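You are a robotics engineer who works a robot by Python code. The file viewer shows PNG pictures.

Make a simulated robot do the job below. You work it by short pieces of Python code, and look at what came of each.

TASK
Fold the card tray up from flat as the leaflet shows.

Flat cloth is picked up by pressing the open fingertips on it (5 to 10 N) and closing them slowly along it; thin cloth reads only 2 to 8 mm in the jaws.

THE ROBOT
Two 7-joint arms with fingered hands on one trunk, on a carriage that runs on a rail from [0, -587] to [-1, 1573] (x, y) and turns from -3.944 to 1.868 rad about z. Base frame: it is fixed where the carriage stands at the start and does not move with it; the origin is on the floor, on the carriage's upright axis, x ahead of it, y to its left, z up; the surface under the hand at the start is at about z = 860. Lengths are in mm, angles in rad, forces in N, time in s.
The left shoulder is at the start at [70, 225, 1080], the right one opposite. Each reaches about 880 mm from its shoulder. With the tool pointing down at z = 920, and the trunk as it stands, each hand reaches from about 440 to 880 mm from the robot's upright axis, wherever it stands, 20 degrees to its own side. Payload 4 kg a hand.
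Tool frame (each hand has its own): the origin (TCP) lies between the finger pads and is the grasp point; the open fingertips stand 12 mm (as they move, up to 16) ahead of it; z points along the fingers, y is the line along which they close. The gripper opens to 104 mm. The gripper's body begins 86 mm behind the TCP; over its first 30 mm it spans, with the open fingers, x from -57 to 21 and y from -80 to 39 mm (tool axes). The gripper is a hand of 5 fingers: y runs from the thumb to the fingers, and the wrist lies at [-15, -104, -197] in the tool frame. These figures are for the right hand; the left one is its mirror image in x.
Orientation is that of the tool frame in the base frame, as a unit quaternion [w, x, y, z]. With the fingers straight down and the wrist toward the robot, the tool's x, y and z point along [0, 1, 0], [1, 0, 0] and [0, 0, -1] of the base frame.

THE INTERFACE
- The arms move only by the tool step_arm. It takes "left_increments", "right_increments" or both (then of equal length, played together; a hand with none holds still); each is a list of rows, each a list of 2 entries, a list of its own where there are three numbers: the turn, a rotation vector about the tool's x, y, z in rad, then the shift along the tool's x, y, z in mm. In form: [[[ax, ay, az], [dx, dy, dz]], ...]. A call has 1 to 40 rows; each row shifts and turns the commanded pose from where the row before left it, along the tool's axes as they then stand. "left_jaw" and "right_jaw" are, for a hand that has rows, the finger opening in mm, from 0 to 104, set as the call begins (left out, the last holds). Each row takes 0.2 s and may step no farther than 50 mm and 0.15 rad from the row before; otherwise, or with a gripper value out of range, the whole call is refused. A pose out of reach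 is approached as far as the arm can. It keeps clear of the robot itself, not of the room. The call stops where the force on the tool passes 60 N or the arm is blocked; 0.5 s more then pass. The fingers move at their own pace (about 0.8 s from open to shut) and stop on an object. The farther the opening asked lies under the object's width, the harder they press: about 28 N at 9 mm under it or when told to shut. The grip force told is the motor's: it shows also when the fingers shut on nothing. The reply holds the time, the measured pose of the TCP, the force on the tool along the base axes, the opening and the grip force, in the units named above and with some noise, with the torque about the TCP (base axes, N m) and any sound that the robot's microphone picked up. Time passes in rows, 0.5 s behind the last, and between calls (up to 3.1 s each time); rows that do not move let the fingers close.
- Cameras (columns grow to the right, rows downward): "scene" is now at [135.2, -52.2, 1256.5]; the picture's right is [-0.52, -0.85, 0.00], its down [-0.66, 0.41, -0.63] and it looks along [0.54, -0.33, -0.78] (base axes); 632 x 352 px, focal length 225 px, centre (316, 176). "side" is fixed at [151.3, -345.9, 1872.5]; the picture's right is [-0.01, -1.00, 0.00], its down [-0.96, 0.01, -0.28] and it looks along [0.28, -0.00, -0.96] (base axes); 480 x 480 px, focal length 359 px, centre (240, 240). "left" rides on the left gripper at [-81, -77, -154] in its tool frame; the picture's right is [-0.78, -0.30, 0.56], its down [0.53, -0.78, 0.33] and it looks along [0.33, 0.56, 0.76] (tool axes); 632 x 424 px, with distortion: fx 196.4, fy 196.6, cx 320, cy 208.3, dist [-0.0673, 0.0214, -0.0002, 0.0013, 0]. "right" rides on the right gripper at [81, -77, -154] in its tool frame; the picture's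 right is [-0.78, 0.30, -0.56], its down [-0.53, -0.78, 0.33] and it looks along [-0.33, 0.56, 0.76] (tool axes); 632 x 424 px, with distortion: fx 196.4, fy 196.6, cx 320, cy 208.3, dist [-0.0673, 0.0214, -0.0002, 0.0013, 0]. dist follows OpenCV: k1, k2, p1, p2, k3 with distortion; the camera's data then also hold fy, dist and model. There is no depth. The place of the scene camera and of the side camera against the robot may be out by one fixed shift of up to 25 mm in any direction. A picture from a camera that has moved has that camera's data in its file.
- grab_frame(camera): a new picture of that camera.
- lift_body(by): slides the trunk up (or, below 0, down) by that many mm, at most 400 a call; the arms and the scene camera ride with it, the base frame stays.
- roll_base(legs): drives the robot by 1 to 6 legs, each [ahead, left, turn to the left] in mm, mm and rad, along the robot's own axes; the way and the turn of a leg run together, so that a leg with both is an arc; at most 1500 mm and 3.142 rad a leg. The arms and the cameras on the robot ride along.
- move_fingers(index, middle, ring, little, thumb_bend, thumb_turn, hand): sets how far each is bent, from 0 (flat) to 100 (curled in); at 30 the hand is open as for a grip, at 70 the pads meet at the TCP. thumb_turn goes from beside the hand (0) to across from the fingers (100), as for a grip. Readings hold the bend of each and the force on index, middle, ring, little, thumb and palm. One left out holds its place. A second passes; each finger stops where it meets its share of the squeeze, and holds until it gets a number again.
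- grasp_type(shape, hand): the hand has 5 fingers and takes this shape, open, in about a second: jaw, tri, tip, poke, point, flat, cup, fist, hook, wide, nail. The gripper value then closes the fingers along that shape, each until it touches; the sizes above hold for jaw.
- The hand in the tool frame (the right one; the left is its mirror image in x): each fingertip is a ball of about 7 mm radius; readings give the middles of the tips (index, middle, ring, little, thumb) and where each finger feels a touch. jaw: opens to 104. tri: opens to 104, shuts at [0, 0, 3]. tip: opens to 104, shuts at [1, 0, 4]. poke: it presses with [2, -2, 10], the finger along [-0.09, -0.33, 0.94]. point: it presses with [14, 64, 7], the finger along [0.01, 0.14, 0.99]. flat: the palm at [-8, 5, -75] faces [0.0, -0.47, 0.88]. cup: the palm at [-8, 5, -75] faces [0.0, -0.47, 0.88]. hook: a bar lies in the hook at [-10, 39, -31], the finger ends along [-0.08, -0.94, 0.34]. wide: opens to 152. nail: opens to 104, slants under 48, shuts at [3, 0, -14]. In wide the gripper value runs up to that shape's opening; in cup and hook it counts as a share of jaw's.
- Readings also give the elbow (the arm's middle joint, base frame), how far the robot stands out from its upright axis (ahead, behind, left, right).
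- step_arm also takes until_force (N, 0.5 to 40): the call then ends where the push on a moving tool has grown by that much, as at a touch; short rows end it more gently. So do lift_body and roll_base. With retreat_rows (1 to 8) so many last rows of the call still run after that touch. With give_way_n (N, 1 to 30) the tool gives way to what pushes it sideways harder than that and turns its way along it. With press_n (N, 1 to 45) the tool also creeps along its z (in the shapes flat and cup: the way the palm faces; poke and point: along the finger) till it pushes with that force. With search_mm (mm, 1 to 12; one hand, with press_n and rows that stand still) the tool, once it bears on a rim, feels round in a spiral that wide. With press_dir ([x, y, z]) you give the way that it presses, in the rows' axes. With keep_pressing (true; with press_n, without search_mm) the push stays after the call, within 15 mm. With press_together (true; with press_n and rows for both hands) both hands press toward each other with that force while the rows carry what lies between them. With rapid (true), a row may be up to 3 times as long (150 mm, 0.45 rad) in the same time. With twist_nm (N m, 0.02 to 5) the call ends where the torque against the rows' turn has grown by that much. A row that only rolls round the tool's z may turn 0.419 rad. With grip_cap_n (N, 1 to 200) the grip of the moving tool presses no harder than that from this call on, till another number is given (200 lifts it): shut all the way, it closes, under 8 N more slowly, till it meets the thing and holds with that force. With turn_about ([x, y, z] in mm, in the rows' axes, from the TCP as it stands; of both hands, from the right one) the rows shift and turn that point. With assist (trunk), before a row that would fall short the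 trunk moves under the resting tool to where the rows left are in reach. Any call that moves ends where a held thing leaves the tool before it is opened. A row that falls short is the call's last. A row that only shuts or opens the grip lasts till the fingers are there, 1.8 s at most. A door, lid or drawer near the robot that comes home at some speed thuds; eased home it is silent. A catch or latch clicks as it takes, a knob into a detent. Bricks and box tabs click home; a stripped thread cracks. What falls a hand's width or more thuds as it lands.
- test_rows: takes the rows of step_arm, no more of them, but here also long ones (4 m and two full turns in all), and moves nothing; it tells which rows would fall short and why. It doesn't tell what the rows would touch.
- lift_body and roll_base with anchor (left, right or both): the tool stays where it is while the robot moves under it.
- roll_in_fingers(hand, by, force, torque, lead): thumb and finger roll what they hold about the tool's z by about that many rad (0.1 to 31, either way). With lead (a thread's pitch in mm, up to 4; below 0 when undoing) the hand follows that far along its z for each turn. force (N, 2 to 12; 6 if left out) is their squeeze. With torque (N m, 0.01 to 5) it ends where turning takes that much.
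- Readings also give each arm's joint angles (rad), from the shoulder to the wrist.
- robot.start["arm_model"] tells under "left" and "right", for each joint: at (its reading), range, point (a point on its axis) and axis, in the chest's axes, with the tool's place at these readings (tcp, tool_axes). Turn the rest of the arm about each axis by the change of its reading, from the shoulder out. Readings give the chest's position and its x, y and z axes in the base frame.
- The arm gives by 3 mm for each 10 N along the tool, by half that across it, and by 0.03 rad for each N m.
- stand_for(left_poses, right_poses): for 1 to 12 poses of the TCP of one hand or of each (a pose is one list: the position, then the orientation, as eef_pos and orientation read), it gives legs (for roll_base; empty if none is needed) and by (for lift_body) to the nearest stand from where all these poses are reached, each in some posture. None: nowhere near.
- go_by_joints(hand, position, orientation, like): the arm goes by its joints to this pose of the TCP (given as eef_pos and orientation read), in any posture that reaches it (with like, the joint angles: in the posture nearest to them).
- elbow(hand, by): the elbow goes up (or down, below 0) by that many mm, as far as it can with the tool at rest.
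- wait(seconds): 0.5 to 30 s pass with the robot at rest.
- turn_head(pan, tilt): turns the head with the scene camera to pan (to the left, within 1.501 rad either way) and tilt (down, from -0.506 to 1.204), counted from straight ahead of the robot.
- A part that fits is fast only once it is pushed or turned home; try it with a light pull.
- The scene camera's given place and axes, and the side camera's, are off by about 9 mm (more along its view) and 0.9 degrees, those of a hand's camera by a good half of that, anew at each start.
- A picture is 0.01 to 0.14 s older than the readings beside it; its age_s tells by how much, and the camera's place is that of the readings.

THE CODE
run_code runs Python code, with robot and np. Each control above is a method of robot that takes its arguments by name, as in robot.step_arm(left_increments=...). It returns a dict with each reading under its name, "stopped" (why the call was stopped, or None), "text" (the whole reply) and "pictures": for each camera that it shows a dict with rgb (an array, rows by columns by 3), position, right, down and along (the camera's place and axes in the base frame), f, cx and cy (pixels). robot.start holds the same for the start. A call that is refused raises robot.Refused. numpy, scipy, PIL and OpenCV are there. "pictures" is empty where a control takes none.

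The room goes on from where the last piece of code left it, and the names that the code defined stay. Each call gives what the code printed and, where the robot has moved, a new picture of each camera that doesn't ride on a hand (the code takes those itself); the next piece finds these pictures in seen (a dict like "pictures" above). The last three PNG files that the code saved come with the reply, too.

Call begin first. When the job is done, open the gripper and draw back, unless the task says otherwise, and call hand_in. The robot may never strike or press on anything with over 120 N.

Request:
begin()

```text
The code runs in /workdir/runs/start0.
time: 0.0
left_eef_pos: [582.6, -21.4, 1183.0]
left_orientation: [0.0, 0.707, 0.708, 0.0]
left_contact_force: [0.2, -0.7, 0.6]
left_moment: [-0.01, 0.0, 0.01]
left_opening: 103.7
left_grip_force: 0.0
left_shape: jaw
left_bend: [30.0, 30.0, 30.0, 30.0, 30.0, 97.0]
left_finger forces: [0.0, 0.0, 0.0, 0.0, 0.0, 0.0]
left_fingertips: [[-5.3, 57.9, 2.7], [11.4, 58.8, 4.0], [28.0, 60.4, 0.3], [42.5, 56.9, -18.9], [0.4, -59.2, 1.8]]
left_joint angles: [1.791, 0.03, -0.874, 1.267, 0.895, -2.011, 0.923]
left_elbow: [400.0, 221.4, 1164.7]
right_eef_pos: [308.3, -433.9, 1151.7]
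right_orientation: [0.001, 0.707, 0.708, 0.0]
right_contact_force: [0.2, 0.3, -0.9]
right_moment: [0.03, 0.03, -0.01]
right_opening: 103.6
right_grip_force: 0.1
right_shape: jaw
right_bend: [30.0, 30.0, 30.0, 30.0, 30.0, 97.0]
right_finger forces: [0.0, 0.0, 0.0, 0.1, 0.0, 0.1]
right_fingertips: [[5.7, 58.4, 3.0], [-11.1, 59.4, 4.0], [-27.7, 59.2, -0.2], [-43.7, 57.1, -18.7], [0.2, -58.9, 2.1]]
right_joint angles: [-0.115, 1.517, 1.241, 2.056, 1.772, -2.011, 0.483]
right_elbow: [78.5, -566.0, 1079.3]
trunk travel left (down, up): [-575.0, 365.0]
robot x, y, heading: [0.9, -1.4, -0.0]
stands out: [657.0, 228.0, 1793.0, 807.0]
chest position: [-0.1, 0.2, 1080.4]
chest axes: [[1.0, 0.0, 0.0], [0.0, 1.0, 0.0], [0.0, 0.0, 1.0]]
head pan, tilt: [-0.55, 0.888]
at 0 s; pictures: scene, side
```

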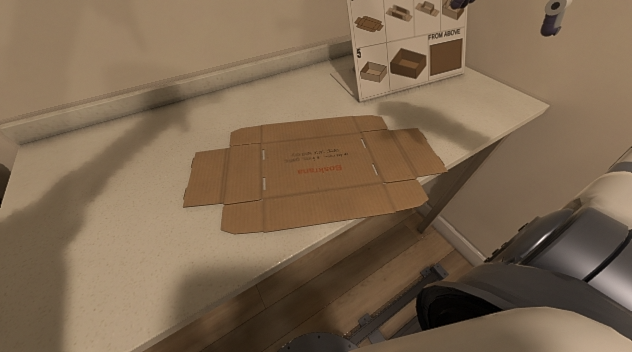

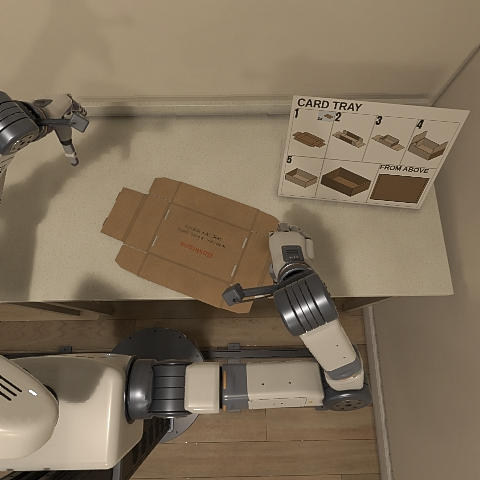

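```python
import numpy as np, cv2, json
from PIL import Image
def save(img,name,s=1,crop=None):
    a=img['rgb'] if isinstance(img,dict) else img
    if crop is not None:
        x0,y0,x1,y1=crop; a=a[y0:y1,x0:x1]
    if s!=1: a=cv2.resize(a,None,fx=s,fy=s,interpolation=cv2.INTER_CUBIC)
    Image.fromarray(a).save(name)
st=robot.start
print(st.keys())
print({k:{kk:vv for kk,vv in v.items() if kk!='rgb'} for k,v in st['pictures'].items()})
print(st['arm_model'])
save(st['pictures']['side'],'a.png',5,(270,85,480,220))
l=robot.grab_frame(camera='left'); r=robot.grab_frame(camera='right')
print(l.keys(), l['text'])
save(l['pictures']['left'],'b.png',2)
save(r['pictures']['right'],'c.png',2)
```

```text
dict_keys(['stopped', 'text', 'time', 'left_eef_pos', 'left_orientation', 'left_contact_force', 'left_moment', 'left_opening', 'left_grip_force', 'left_shape', 'left_bend', 'left_finger forces', 'left_fingertips', 'left_joint angles', 'left_elbow', 'right_eef_pos', 'right_orientation', 'right_contact_force', 'right_moment', 'right_opening', 'right_grip_force', 'right_shape', 'right_bend', 'right_finger forces', 'right_fingertips', 'right_joint angles', 'right_elbow', 'trunk travel left (down, up)', 'robot x, y, heading', 'stands out', 'chest position', 'chest axes', 'head pan, tilt', 'pictures', 'arm_model'])
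{'scene': {'position': array([ 135.2,  -52.2, 1256.5]), 'right': array([-0.5231, -0.8522,  0.    ]), 'down': array([-0.6618,  0.4062, -0.63  ]), 'along': array([ 0.5369, -0.3296, -0.7766]), 'f': 225.4, 'cx': 316.0, 'cy': 176.0, 'age_s': 0.041}, 'right': {'position': array([ 231.8, -351.5, 1306.1]), 'right': array([ 0.2953, -0.7766,  0.5566]), 'down': array([-0.7769, -0.5342, -0.3331]), 'along': array([ 0.556 , -0.3341, -0.7611]), 'f': 196.4, 'cx': 320.0, 'cy': 208.3, 'fy': 196.6, 'dist': array([-0.0673,  0.0214, -0.0002,  0.0013,  0.    ]), 'model': 'radial', 'age_s': 0.029}, 'left': {'position': array([ 504.1, -101.9, 1338. ]), 'right': array([-0.2948, -0.7755, -0.5583]), 'down': array([-0.7773,  0.5344, -0.3319]), 'along': array([ 0.5557,  0.3362, -0.7604]), 'f': 196.4, 'cx': 320.0, 'cy': 208.3, 'fy': 196.6, 'dist': array([-0.0673,  0.0214, -0.0002,  0.0013,  0.    ]), 'model': 'radial', 'age_s': 0.039}, 'side': {'position': array([ 151.3, -345.9, 1872.5]), 'right': array([-0.0122, -0.9999,  0.    ]), 'down': array([-0.9607,  0.0117, -0.2775]), 'along': array([ 0.2774, -0.0034, -0.9607]), 'f': 358.8, 'cx': 240.0, 'cy': 240.0, 'age_s': 0.042}}
{'left': {'at': [1.79018, 0.03037, -0.87354, 1.26659, 0.89466, -2.0101, 0.9238], 'range': [[-1.15192, 2.96706], [-0.40143, 2.56563], [-2.56563, 2.56563], [0.03491, 2.51327], [-2.86234, 2.86234], [-2.00713, 2.00713], [-3.00197, 3.00197]], 'point': [[70.0, 155.0, 0.0], [70.0, 225.0, 0.0], [169.5, 228.1, 22.2], [399.3, 220.0, 86.6], [437.1, 151.2, 155.4], [476.4, -5.9, 300.7], [509.5, -5.9, 256.8]], 'axis': [[0.0, -1.0, 0.0], [-0.2177, 0.0, 0.976], [-0.9756, -0.0303, -0.2176], [0.1859, -0.6417, -0.744], [-0.1806, 0.722, -0.6679], [-0.637, -0.6032, -0.4799], [-0.6015, -0.0004, 0.7989]], 'slides': [False, False, False, False, False, False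, False], 'tcp': [580.8, -20.8, 103.4], 'tool_axes': [[-0.0006, 1.0, 0.0], [1.0, 0.0006, -0.0004], [-0.0004, 0.0, -1.0]]}, 'right': {'at': [-0.11519, 1.51687, 1.24041, 2.05617, 1.77133, -2.0101, 0.48346], 'range': [[-1.15192, 2.96706], [-0.40143, 2.56563], [-2.56563, 2.56563], [0.03491, 2.51327], [-2.86234, 2.86234], [-2.00713, 2.00713], [-3.00197, 3.00197]], 'point': [[70.0, -155.0, 0.0], [70.0, -225.0, 0.0], [69.3, -326.9, -5.5], [76.5, -565.5, -0.2], [119.7, -540.6, 91.4], [203.3, -449.1, 270.3], [236.4, -449.0, 226.4]], 'axis': [[0.0, -1.0, 0.0], [-0.9934, 0.0, 0.1149], [-0.0062, -0.9985, -0.0536], [-0.9024, -0.0175, 0.4305], [0.384, 0.4207, 0.8219], [0.3714, -0.8854, 0.2797], [0.6019, 0.0002, -0.7986]], 'slides': [False, False, False, False, False, False, False], 'tcp': [307.7, -434.0, 73.0], 'tool_axes': [[-0.0001, 1.0, 0.0001], [1.0, 0.0001, 0.0], [0.0, 0.0001, -1.0]]}}
dict_keys(['stopped', 'text', 'taken', 'pictures']) taken
at 0 s; pictures: a.png, b.png, c.png
```

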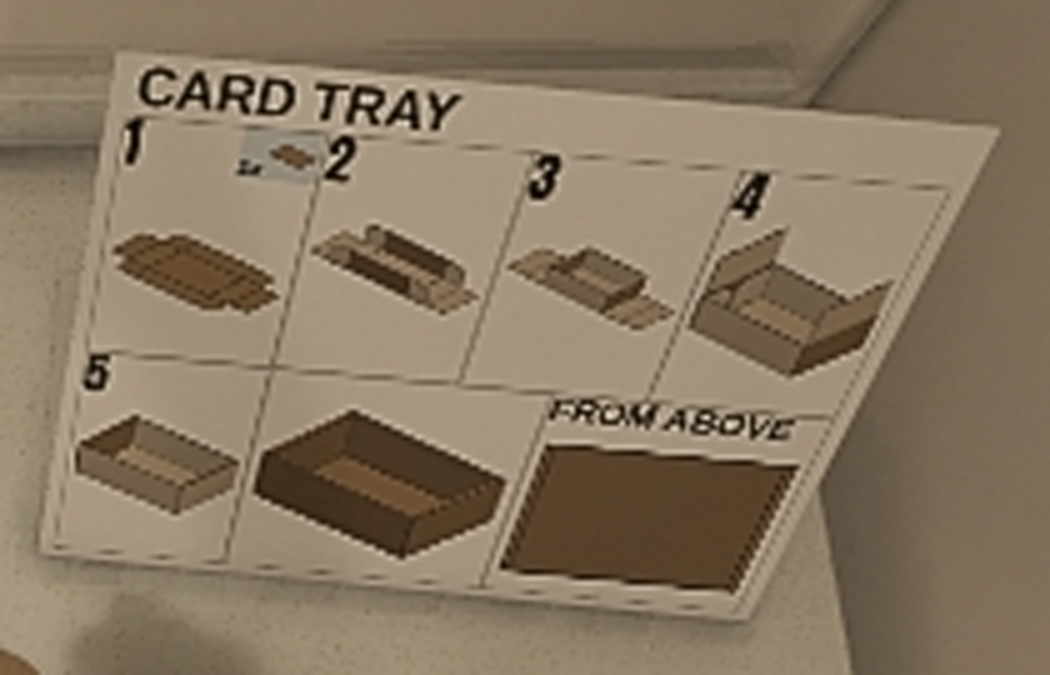

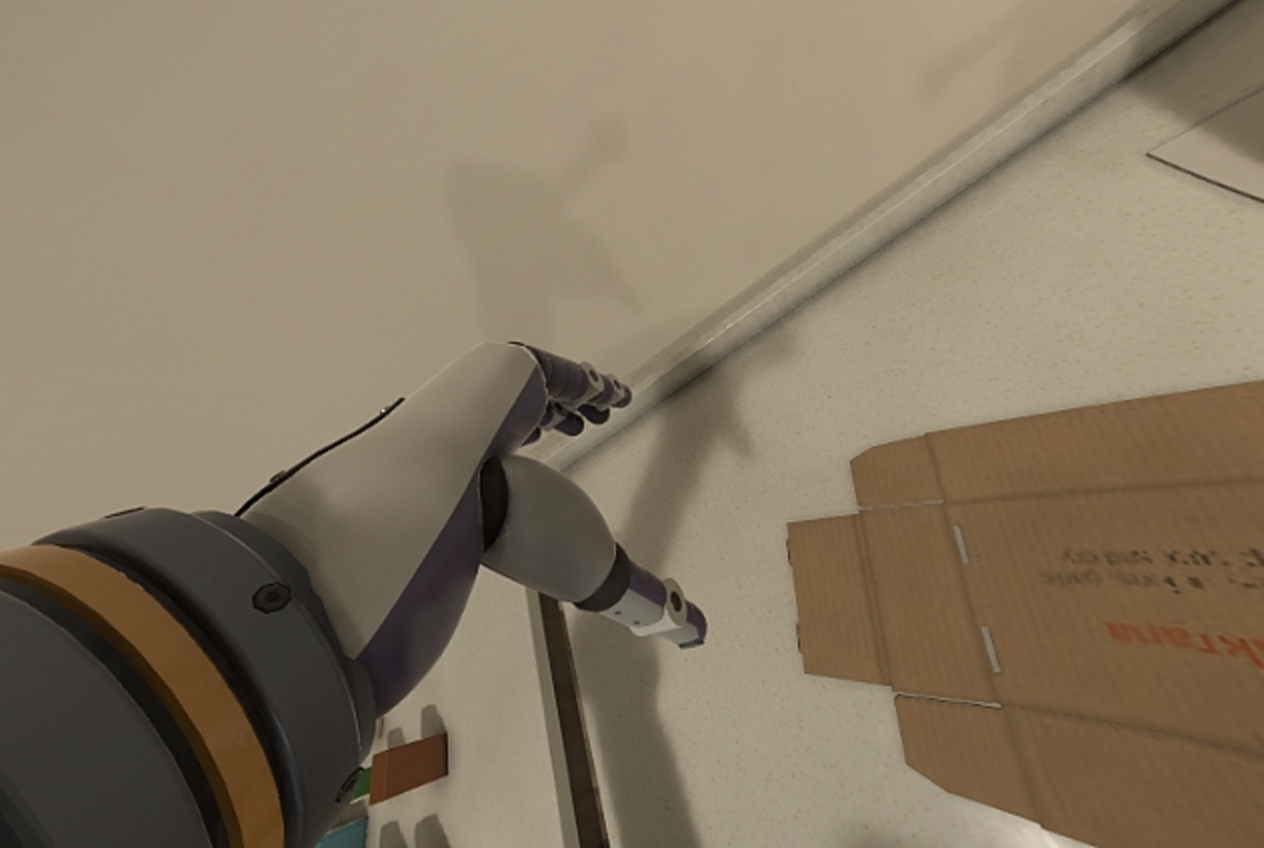

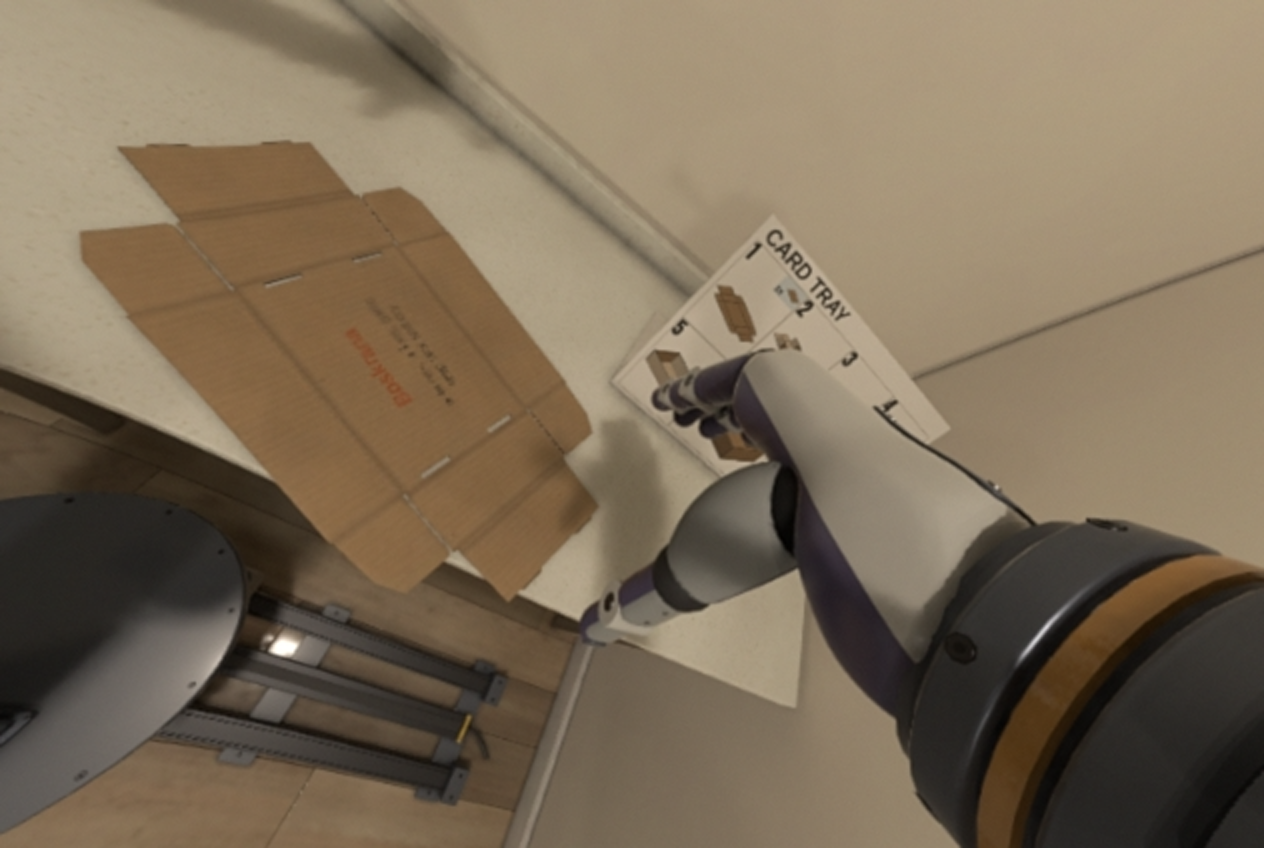

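```python
from scipy.spatial.transform import Rotation as Rot
np.set_printoptions(precision=1,suppress=True,linewidth=160)
def ray(p,u,v):
    if 'dist' in p:
        K=np.array([[p['f'],0,p['cx']],[0,p['fy'],p['cy']],[0,0,1.]])
        x,y=cv2.undistortPointsIter(np.array([[[u,v]]],float),K,np.array(p['dist']),None,None,(3,100,1e-9))[0,0]
    else:
        x=(u-p['cx'])/p['f']; y=(v-p['cy'])/p['f']
    d=np.array(p['right'])*x+np.array(p['down'])*y+np.array(p['along'])
    return np.array(p['position'],float),d/np.linalg.norm(d)
def onz(p,u,v,z=860):
    o,d=ray(p,u,v); return o+d*(z-o[2])/d[2]
def proj(p,P):
    P=np.atleast_2d(np.array(P,float))-np.array(p['position'])
    X=np.stack([P@np.array(p['right']),P@np.array(p['down']),P@np.array(p['along'])],1)
    x=X[:,0]/X[:,2]; y=X[:,1]/X[:,2]
    if 'dist' in p:
        k1,k2,p1,p2,k3=p['dist']; r2=x*x+y*y; g=1+k1*r2+k2*r2*r2+k3*r2**3
        xd=x*g+2*p1*x*y+p2*(r2+2*x*x); yd=y*g+p1*(r2+2*y*y)+2*p2*x*y
        return np.stack([p['f']*xd+p['cx'],p['fy']*yd+p['cy']],1)
    return np.stack([p['f']*x+p['cx'],p['f']*y+p['cy']],1)
def ortho(p,x0,x1,y0,y1,z=860,s=2,grid=50):
    # top view: up = +x, left=+y
    H=int((x1-x0)*s); W=int((y1-y0)*s)
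    xs=x1-(np.arange(H)+.5)/s; ys=y1-(np.arange(W)+.5)/s
    X,Y=np.meshgrid(xs,ys,indexing='ij')
    uv=proj(p,np.stack([X.ravel(),Y.ravel(),np.full(X.size,z)],1)).astype(np.float32)
    im=cv2.remap(p['rgb'],uv[:,0].reshape(H,W),uv[:,1].reshape(H,W),cv2.INTER_CUBIC)
    im=np.ascontiguousarray(im)
    if grid:
        for x in np.arange(np.ceil(x0/grid)*grid,x1,grid):
            r=int((x1-x)*s); cv2.putText(im,str(int(x)),(2,r-2),0,0.4,(0,0,255),1)
            for y in np.arange(np.ceil(y0/grid)*grid,y1,grid):
                c=int((y1-y)*s); cv2.drawMarker(im,(c,r),(0,0,255),0,6,1)
        for y in np.arange(np.ceil(y0/grid)*grid,y1,grid):
            c=int((y1-y)*s); cv2.putText(im,str(int(y)),(c-12,12),0,0.4,(0,0,255),1)
    return im
P0=st['pictures']
save(ortho(P0['side'],200,850,-950,100,s=1.3),'a.png')
save(ortho(P0['scene'],200,700,-620,80,s=1.8),'b.png')
save(ortho(P0['right'],200,700,-620,80,s=1.8),'c.png')
```

```text
at 0 s; pictures: a.png, b.png, c.png
```

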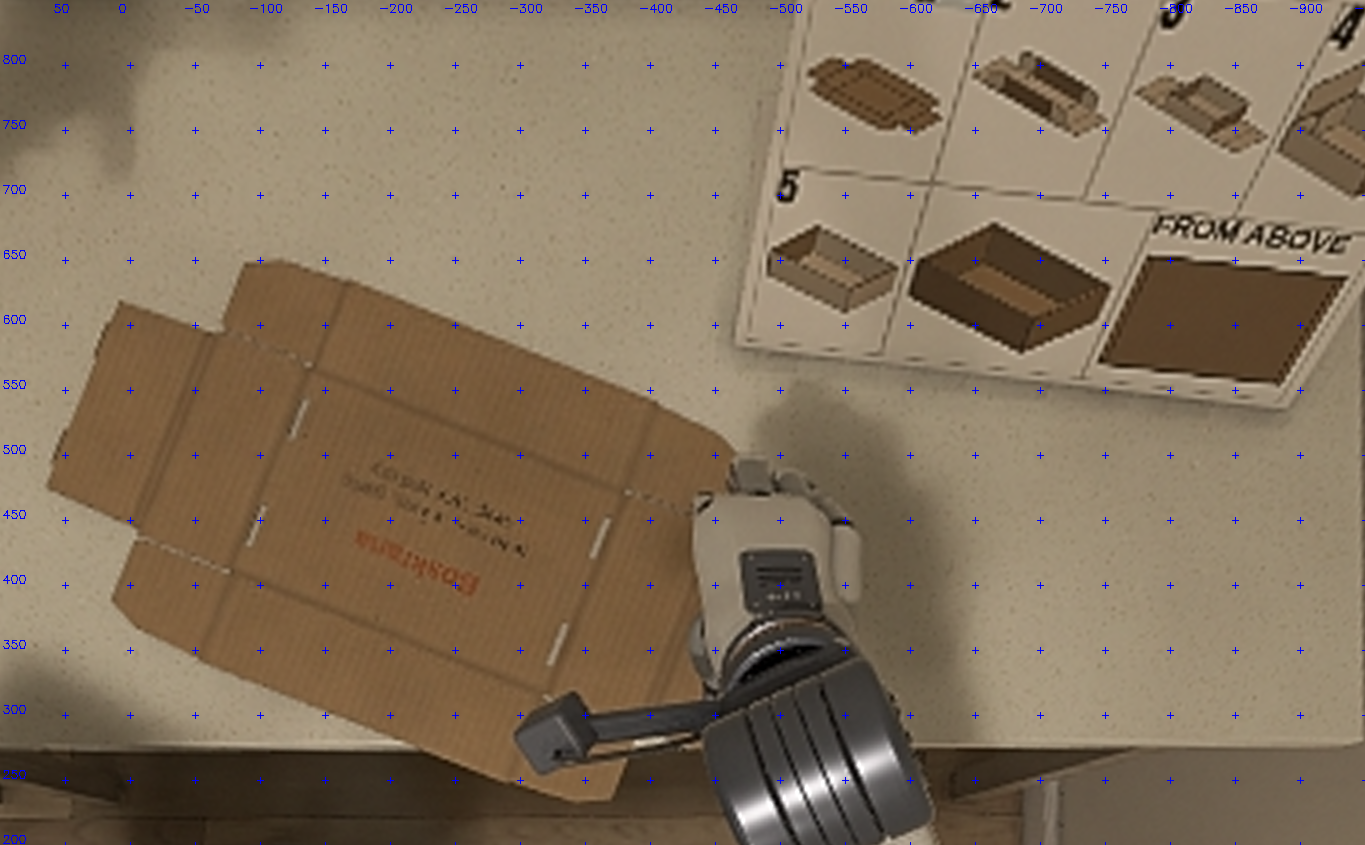

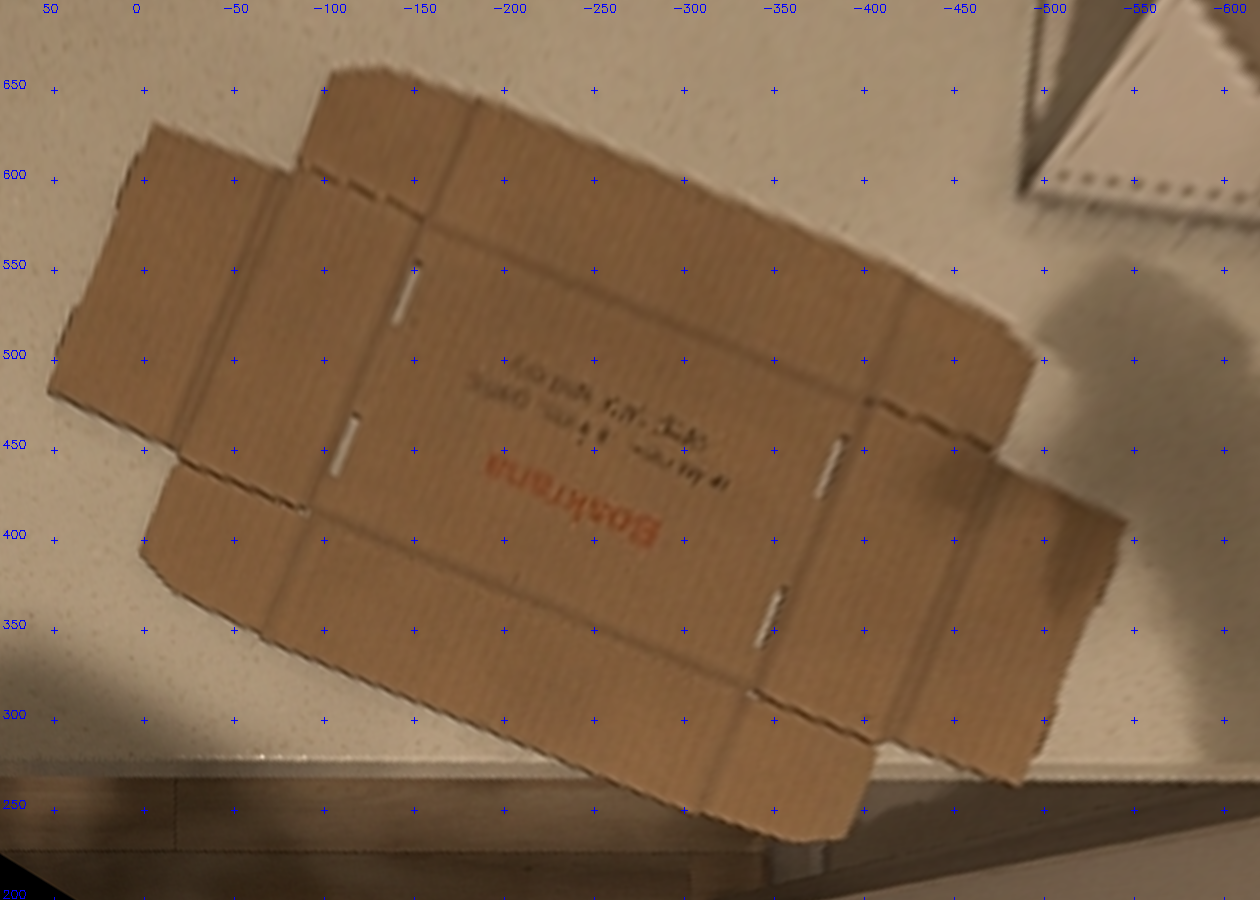

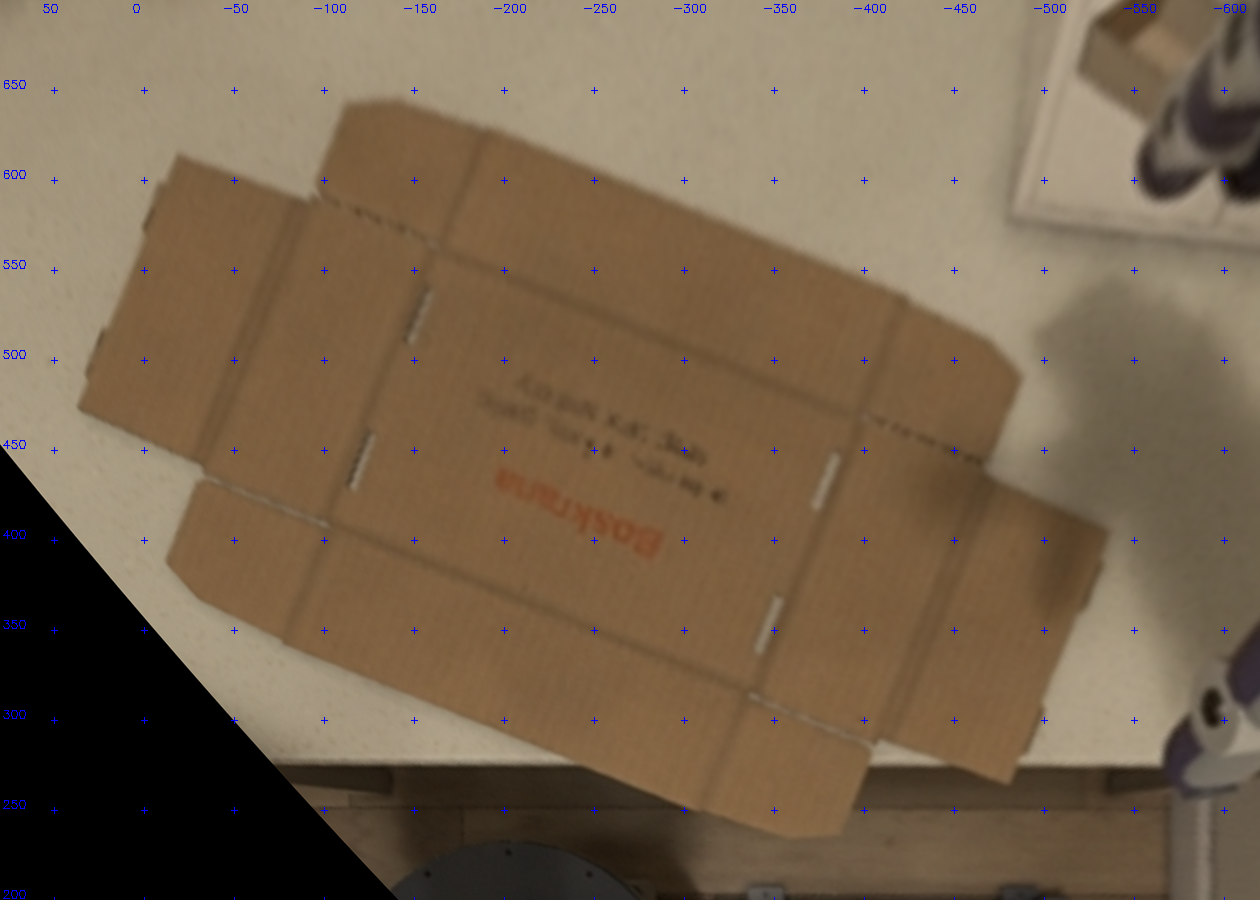

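```python
import time
AM=st['arm_model']
def q2R(q): return Rot.from_quat([q[1],q[2],q[3],q[0]]).as_matrix()
def R2q(R):
    q=Rot.from_matrix(R).as_quat(); return [float(q[3]),float(q[0]),float(q[1]),float(q[2])]
def fk(h,q,full=False):
    m=AM[h]; R=np.eye(3); t=np.zeros(3); pts=[]; axs=[]
    for i in range(7):
        a=np.array(m['axis'][i]); a=a/np.linalg.norm(a); p=np.array(m['point'][i])
        pts.append(R@p+t); axs.append(R@a)
        Ri=Rot.from_rotvec(a*(q[i]-m['at'][i])).as_matrix()
        t=R@(p-Ri@p)+t; R=R@Ri
    P=R@np.array(m['tcp'])+t; Rt=R@np.array(m['tool_axes']).T
    return (P,Rt,np.array(pts),np.array(axs)) if full else (P,Rt)
for h in ('left','right'):
    print(h,fk(h,st[h+'_joint angles'])[0]+st['chest position'],st[h+'_eef_pos'])
    P,Rt,pts,axs=fk(h,AM[h]['at'],True)
    print('pts in tool',(pts-P)@Rt); print(np.round(axs@Rt,2).tolist())
    P,Rt,pts,axs=fk(h,np.zeros(7),True); print('zero',pts,P, np.round(axs,2).tolist())
print([m for m in dir(robot) if not m.startswith('_')])
S=dict(st)
```

```text
left [ 580.3  -20.7 1184. ] [582.6, -21.4, 1183.0]
pts in tool [[ 176.1 -510.7  103.6]
 [ 246.1 -510.6  103.6]
 [ 249.1 -411.1   81.4]
 [ 240.9 -181.3   16.9]
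 [ 172.1 -143.6  -51.9]
 [  15.  -104.5 -197.3]
 [  14.9  -71.4 -153.4]]
[[-1.0, -0.0, 0.0], [0.0, -0.22, -0.98], [-0.03, -0.98, 0.22], [-0.64, 0.19, 0.74], [0.72, -0.18, 0.67], [-0.6, -0.64, 0.48], [-0.0, -0.6, -0.8]]
zero [[  70.   155.     0. ]
 [  70.   225.     0. ]
 [  70.   225.  -102. ]
 [  90.   225.  -339.9]
 [  70.   225.  -442.4]
 [  70.   225.  -660. ]
 [  70.   225.  -714.9]] [  34.7  210.  -880.4] [[0.0, -1.0, 0.0], [1.0, 0.0, 0.0], [-0.0, 0.0, 1.0], [-0.0, -1.0, 0.0], [0.0, 0.0, 1.0], [-0.0, -1.0, 0.0], [-0.0, 0.0, 1.0]]
right [ 307.3 -433.8 1153.5] [308.3, -433.9, 1151.7]
pts in tool [[ 279.  -237.7   73. ]
 [ 209.  -237.7   73. ]
 [ 107.1 -238.4   78.5]
 [-131.5 -231.2   73.2]
 [-106.6 -188.   -18.4]
 [ -15.1 -104.4 -197.3]
 [ -15.   -71.3 -153.4]]
[[-1.0, -0.0, -0.0], [0.0, -0.99, -0.11], [-1.0, -0.01, 0.05], [-0.02, -0.9, -0.43], [0.42, 0.38, -0.82], [-0.89, 0.37, -0.28], [0.0, 0.6, 0.8]]
zero [[  70.  -155.     0. ]
 [  70.  -225.     0. ]
 [  69.9 -225.  -102.1]
 [  90.  -224.9 -340. ]
 [  70.  -224.9 -442.3]
 [  70.  -225.  -660. ]
 [  70.1 -224.9 -714.9]] [  34.7 -209.9 -880.4] [[0.0, -1.0, 0.0], [-1.0, 0.0, -0.0], [0.0, 0.0, -1.0], [0.0, -1.0, -0.0], [0.0, 0.0, -1.0], [-0.0, -1.0, -0.0], [0.0, 0.0, -1.0]]
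['Refused', 'start']
at 0 s; pictures: none, as the robot has not moved
```

```python
CMD={h:(np.array(S[h+'_eef_pos'],float),q2R(S[h+'_orientation'])) for h in('left','right')}
JAW={}
def meas(h): return np.array(S[h+'_eef_pos'],float),q2R(S[h+'_orientation'])
def upd(r):
    for k,v in r.items():
        if k not in('pictures',): S[k]=v
    return r
def sync(h=None):
    for k in ([h] if h else ['left','right']): CMD[k]=meas(k)
def show(h=None,tips=False):
    for k in ([h] if h else ['left','right']):
        p,R=meas(k)
        print(k,'p',p,'err',p-CMD[k][0],'rerr %.3f'%np.linalg.norm(Rot.from_matrix(R@CMD[k][1].T).as_rotvec()),'F',S[k+'_contact_force'],'M',S[k+'_moment'],'open',S[k+'_opening'],'ff',S[k+'_finger forces'],'q',np.round(S[k+'_joint angles'],2).tolist())
        if tips: print('  bend',S[k+'_bend'],'tips',np.round(tipsW(k),1).tolist())
def tipsW(h):
    p,R=meas(h); return p+np.array(S[h+'_fingertips'])@R.T
def interp(a,b,n):
    rv=Rot.from_matrix(a[1].T@b[1]).as_rotvec()
    return [(a[0]+(b[0]-a[0])*(i+1)/n, a[1]@Rot.from_rotvec(rv*(i+1)/n).as_matrix()) for i in range(n)]
def nsteps(a,b,v,w):
    return max(1,int(np.ceil(max(np.linalg.norm(b[0]-a[0])/v,np.linalg.norm(Rot.from_matrix(a[1].T@b[1]).as_rotvec())/w))))
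def torows(a,poses):
    rows=[]
    for b in poses:
        rows.append([Rot.from_matrix(a[1].T@b[1]).as_rotvec().tolist(),(a[1].T@(b[0]-a[0])).tolist()]); a=b
    return rows
def sounds(r):
    return [l for l in r['text'].split('\n') if any(w in l.lower() for w in('sound','click','thud','short','stopp','heard','micro','crack','snap'))]
def play(left=None,right=None,**kw):
    # left/right: lists of absolute poses, one per row
    n=max(len(left or []),len(right or [])); r=None
    seq={}
    for h,ps in(('left',left),('right',right)):
        if ps: seq[h]=list(ps)+[ps[-1]]*(n-len(ps))
    for i in range(0,n,40):
        a={h+'_increments':torows(CMD[h],ps[i:i+40]) for h,ps in seq.items()}
        r=upd(robot.step_arm(**a,**kw))
        s=sounds(r)
        if s: print('NOTE',s)
        if r['stopped'] or 'press_n' in kw or 'give_way_n' in kw:
            if r['stopped']: print('STOPPED',r['stopped'])
            for h in seq: sync(h)
            if r['stopped']: break
        else:
            for h,ps in seq.items(): CMD[h]=ps[i:i+40][-1]
    return r
def way(h,wps,v=30,w=0.12,start=None):
    a=start or CMD[h]; out=[]
    for b in wps:
        b=(np.array(b[0] if b[0] is not None else a[0],float), b[1] if b[1] is not None else a[1])
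        out+=interp(a,b,nsteps(a,b,v,w)); a=b
    return out
def go(h,p=None,R=None,v=30,w=0.12,**kw):
    return play(**{h:way(h,[(p,R)],v,w)},**kw)
def rel(h,d,v=30,**kw): return go(h,CMD[h][0]+np.array(d,float),None,v,**kw)
def test(h,wps):
    a=CMD[h]; ps=[]
    for b in wps:
        b=(np.array(b[0] if b[0] is not None else a[0],float), b[1] if b[1] is not None else a[1]); ps.append(b); a=b
    r=robot.test_rows(**{h+'_increments':torows(CMD[h],ps)}); print(r['text']); return r
def Rz(a): return Rot.from_euler('z',a,degrees=True).as_matrix()
def Ry(a): return Rot.from_euler('y',a,degrees=True).as_matrix()
def Rx(a): return Rot.from_euler('x',a,degrees=True).as_matrix()
RD=np.array([[0,1,0],[1,0,0],[0,0,-1.]]).T
def grab(c): return robot.grab_frame(camera=c)['pictures'][c]
CAMP={'right':np.array([81,-77,-154.]),'left':np.array([-81,-77,-154.])}
Rl=Rz(-35)@Ry(-25)@RD
pl=np.array([470,-640,1170.])
print(pl+Rl@CAMP['right'], Rl@np.array([-.33,.56,.76]))
test('right',[(pl,Rl)])
Rl=Rz(-10)@Ry(-10)@RD; pl=np.array([500,-760,1110.])
print(pl+Rl@CAMP['right'], Rl@np.array([-.33,.56,.76]))
test('right',[(pl,Rl)])
# leaflet top corners by triangulation
def tri(obs):
    A=np.zeros((3,3));b=np.zeros(3)
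    for p,u,v in obs:
        o,d=ray(p,u,v); M=np.eye(3)-np.outer(d,d); A+=M; b+=M@o
    X=np.linalg.solve(A,b); return X,[np.round(proj(p,X)[0]-[u,v],1).tolist() for p,u,v in obs]
print(tri([(P0['side'],293,95),(P0['right'],387,107)]),tri([(P0['side'],470,110),(P0['right'],474,214)]))
```

```text
[ 406.  -496.3 1277. ] [ 0.5 -0.7 -0.5]
every row is in reach
right fingertips at the last pose, as now bent (base frame): [[517.0, -666.0, 1193.0], [508.0, -681.0, 1192.0], [497.0, -694.0, 1196.0], [480.0, -701.0, 1212.0], [426.0, -610.0, 1144.0]]
[ 413.1 -662.4 1248.3] [ 0.6 -0.4 -0.7]
every row is in reach
right fingertips at the last pose, as now bent (base frame): [[557.0, -764.0, 1118.0], [555.0, -781.0, 1117.0], [551.0, -798.0, 1121.0], [544.0, -812.0, 1139.0], [442.0, -750.0, 1098.0]]
(array([ 733. , -492.7, 1124.2]), [[3.9, 1.2], [-2.3, -3.5]]) (array([ 684.9, -915.7, 1121.1]), [[1.8, 2.1], [-0.5, -2.1]])
at 0 s; pictures: scene, side
```

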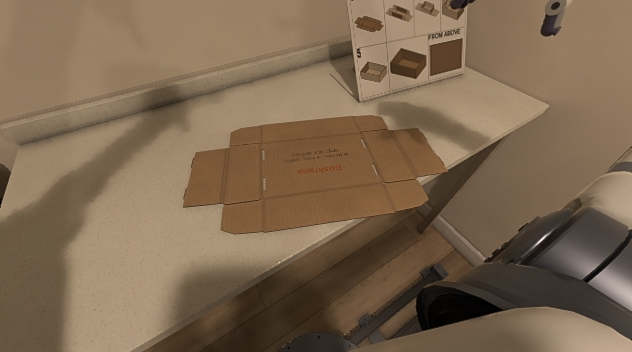

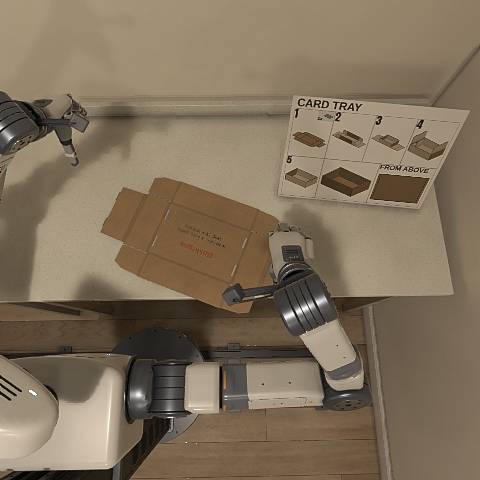

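```python
Rl=Rz(-20)@Ry(-22)@RD; pl=np.array([500,-760,1160.])
go('right',pl,Rl); show('right')
pL=grab('right')
# rectify onto leaflet plane
def planeview(p,O,U,V,s=2):
    W=int(np.linalg.norm(U)*s);H=int(np.linalg.norm(V)*s)
    a,b=np.meshgrid((np.arange(W)+.5)/W,(np.arange(H)+.5)/H)
    X=np.array(O)+a.reshape(-1,1)*np.array(U)+b.reshape(-1,1)*np.array(V)
    uv=proj(p,X).astype(np.float32)
    return cv2.remap(p['rgb'],uv[:,0].reshape(H,W),uv[:,1].reshape(H,W),cv2.INTER_CUBIC)
save(pL,'a.png',2)
save(planeview(pL,[745,-470,1140],[-52,-470,0],[-170,18,-300],3),'b.png')
```

```text
right p [ 497.2 -761.8 1161.2] err [-2.8 -1.8  1.2] rerr 0.006 F [0.0, -1.5, 0.3] M [0.0, 0.0, 0.0] open 103.6 ff [0.0, 0.1, 0.1, 0.1, 0.0, 0.1] q [-0.43, 1.72, 1.01, 0.99, 1.53, -1.11, -0.18]
at 3 s; pictures: scene, side, a.png, b.png
```

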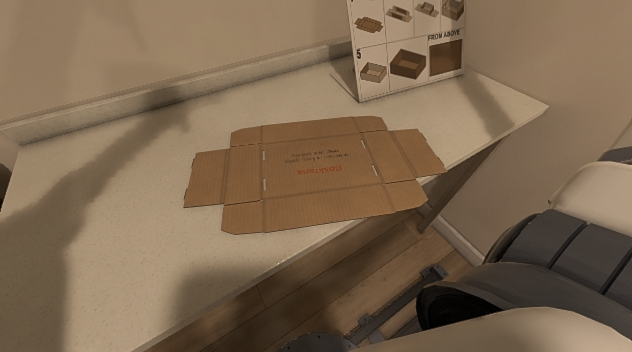

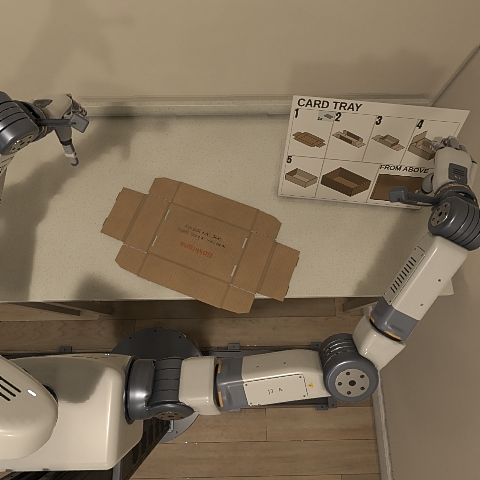

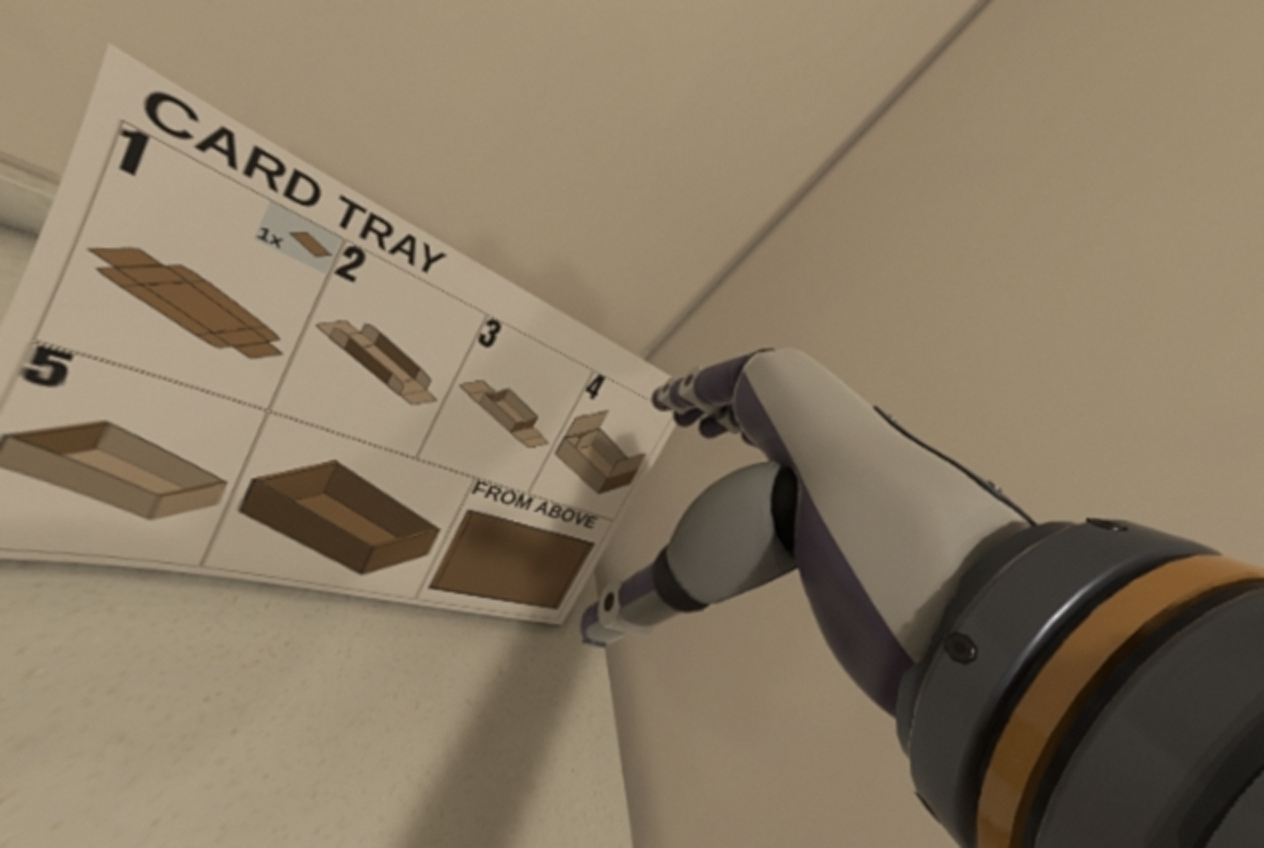

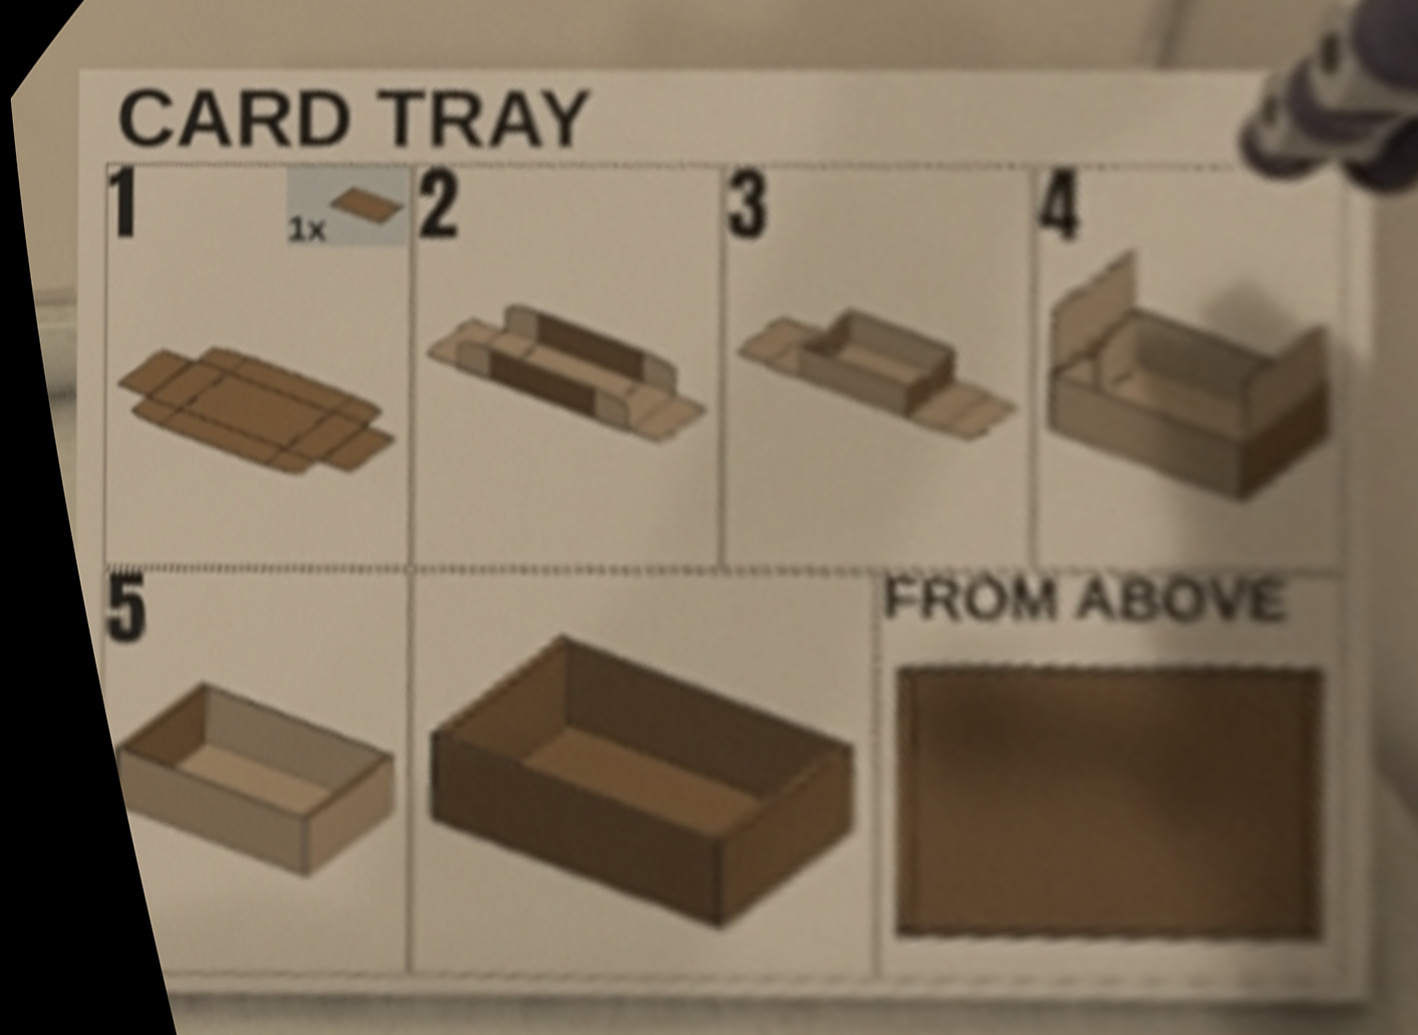

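```python
go('right',[480,-400,1130],Ry(-10)@RD); show('right')
FT={}
for b in (0,10,20,30,40,50,60,70,85,100):
    r=upd(robot.move_fingers(index=b,middle=b,ring=b,little=b,thumb_bend=min(b,30),thumb_turn=0,hand='right'))
    FT[b]=np.array(r['right_fingertips']); print(b,r['right_bend'],r['right_fingertips'])
upd(robot.move_fingers(index=0,middle=0,ring=0,little=0,hand='right'))
TT={}
for t in (0,50,97):
  for b in (0,30,50,70,100):
    r=upd(robot.move_fingers(thumb_bend=b,thumb_turn=t,hand='right'))
    TT[(t,b)]=np.array(r['right_fingertips'][4]); print(t,b,r['right_bend'][4:],r['right_fingertips'][4])
r=upd(robot.grasp_type(shape='nail',hand='right')); print(r['text'])
```

```text
right p [ 479.7 -399.1 1131.1] err [-0.3  0.9  1.1] rerr 0.005 F [-0.2, 0.2, 0.4] M [-0.04, 0.01, -0.02] open 103.6 ff [0.0, 0.0, 0.1, 0.0, 0.0, 0.1] q [-0.34, 1.74, 0.98, 1.96, 1.56, -1.37, 0.54]
0 [18.0, 4.0, 0.0, 15.0, 4.0, 66.0] [[10.2, 73.7, -5.0], [-10.8, 100.8, -14.5], [-33.1, 97.3, -24.4], [-49.7, 66.5, -26.2], [49.7, -78.4, -18.3]]
10 [10.0, 10.0, 10.0, 10.0, 15.0, 26.0] [[9.7, 84.5, -11.9], [-10.2, 91.8, -7.8], [-31.3, 87.4, -13.4], [-48.8, 70.7, -28.9], [94.9, -57.4, -53.6]]
20 [22.0, 20.0, 20.0, 19.0, 23.0, 4.0] [[7.0, 69.7, -1.3], [-11.4, 77.5, -0.1], [-29.3, 74.3, -4.6], [-46.2, 64.4, -23.4], [108.7, -35.9, -83.4]]
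30 [31.0, 30.0, 30.0, 29.0, 29.0, 1.0] [[5.4, 58.2, 3.1], [-10.0, 60.5, 4.1], [-27.1, 59.0, 0.1], [-43.3, 56.2, -18.6], [107.0, -27.8, -79.1]]
40 [40.0, 40.0, 40.0, 39.0, 29.0, 1.0] [[6.6, 45.9, 3.8], [-11.7, 46.0, 3.8], [-27.2, 47.1, 0.0], [-42.1, 47.4, -14.7], [107.0, -27.8, -79.1]]
50 [50.0, 50.0, 50.0, 41.0, 29.0, 1.0] [[6.1, 34.0, 4.4], [-12.1, 32.5, 4.8], [-27.3, 34.1, -0.1], [-44.9, 45.8, -13.4], [107.0, -27.8, -79.1]]
60 [60.0, 60.0, 60.0, 49.0, 33.0, 1.0] [[5.6, 19.8, 3.7], [-10.6, 20.1, 4.5], [-27.0, 20.5, 0.3], [-44.8, 33.9, -10.0], [107.0, -27.8, -79.1]]
70 [70.0, 70.0, 70.0, 66.0, 33.0, 1.0] [[5.3, 7.2, 4.2], [-10.3, 6.7, 3.5], [-27.2, 7.7, 0.6], [-40.6, 13.6, -10.1], [107.0, -27.8, -79.1]]
85 [77.0, 82.0, 82.0, 76.0, 33.0, 1.0] [[5.4, -9.3, -8.4], [-10.1, -12.4, -18.4], [-24.1, -15.0, -22.9], [-40.9, -4.7, -18.7], [107.0, -27.8, -79.1]]
100 [86.0, 94.0, 94.0, 87.0, 33.0, 1.0] [[4.0, -18.1, -26.5], [-9.0, -15.7, -46.4], [-22.5, -19.4, -51.6], [-30.4, -19.7, -38.7], [107.0, -27.8, -79.1]]
0 0 [9.0, 0.0] [108.0, -42.6, -87.8]
0 30 [34.0, 2.0] [107.4, -27.7, -80.0]
0 50 [40.0, 9.0] [101.5, -4.2, -75.0]
0 70 [33.0, 8.0] [94.9, 12.5, -67.6]
0 100 [99.0, 23.0] [48.2, 43.4, -51.8]
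50 0 [1.0, 37.0] [81.0, -69.5, -37.7]
50 30 [31.0, 51.0] [70.7, -55.7, -20.5]
50 50 [32.0, 57.0] [69.1, -44.7, -16.6]
50 70 [9.0, 47.0] [63.8, -19.2, -11.1]
50 100 [91.0, 29.0] [42.8, 26.5, -24.4]
97 0 [2.0, 46.0] [70.6, -73.2, -30.2]
97 30 [30.0, 94.0] [7.3, -60.0, 1.5]
97 50 [32.0, 100.0] [2.1, -46.8, 4.2]
97 70 [32.0, 100.0] [2.5, -17.2, 5.6]
97 100 [80.0, 78.0] [7.8, 17.6, -6.6]
time: 39.7
left_eef_pos: [582.6, -21.4, 1183.0]
left_orientation: [0.0, 0.707, 0.708, 0.0]
left_contact_force: [-0.4, 0.1, -1.2]
left_moment: [0.02, 0.0, 0.04]
left_opening: 103.7
left_grip_force: 0.0
left_shape: jaw
left_bend: [30.0, 30.0, 30.0, 30.0, 30.0, 97.0]
left_finger forces: [0.0, 0.0, 0.0, 0.0, 0.0, 0.1]
left_fingertips: [[-5.3, 57.9, 2.7], [11.4, 58.8, 4.0], [28.0, 60.4, 0.3], [42.5, 56.9, -18.9], [0.4, -59.2, 1.8]]
left_joint angles: [1.794, 0.03, -0.873, 1.262, 0.895, -2.011, 0.922]
left_elbow: [402.1, 221.5, 1165.1]
right_eef_pos: [479.3, -400.9, 1132.5]
right_orientation: [0.064, 0.707, 0.702, 0.063]
right_contact_force: [-0.5, 0.1, -0.1]
right_moment: [-0.04, -0.03, -0.05]
right_opening: 93.3
right_grip_force: 0.2
right_shape: nail
right_bend: [31.0, 90.0, 92.0, 93.0, 32.0, 95.0]
right_finger forces: [0.0, 0.0, 0.1, 0.0, 0.1, 0.1]
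right_fingertips: [[0.8, 59.0, 1.9], [-8.5, -4.5, -42.3], [-25.0, -7.2, -50.2], [-36.7, -10.1, -55.8], [0.4, -54.7, 2.9]]
right_joint angles: [-0.337, 1.74, 0.979, 1.958, 1.56, -1.375, 0.541]
right_elbow: [104.5, -555.9, 1146.4]
trunk travel left (down, up): [-575.0, 365.0]
robot x, y, heading: [0.9, -1.4, -0.0]
stands out: [657.0, 228.0, 1793.0, 807.0]
chest position: [-0.2, 1.1, 1078.1]
chest axes: [[1.0, 0.0, 0.0001], [0.0, 1.0, 0.0], [-0.0001, 0.0, 1.0]]
head pan, tilt: [-0.55, 0.888]
at 40 s; pictures: scene, side
```

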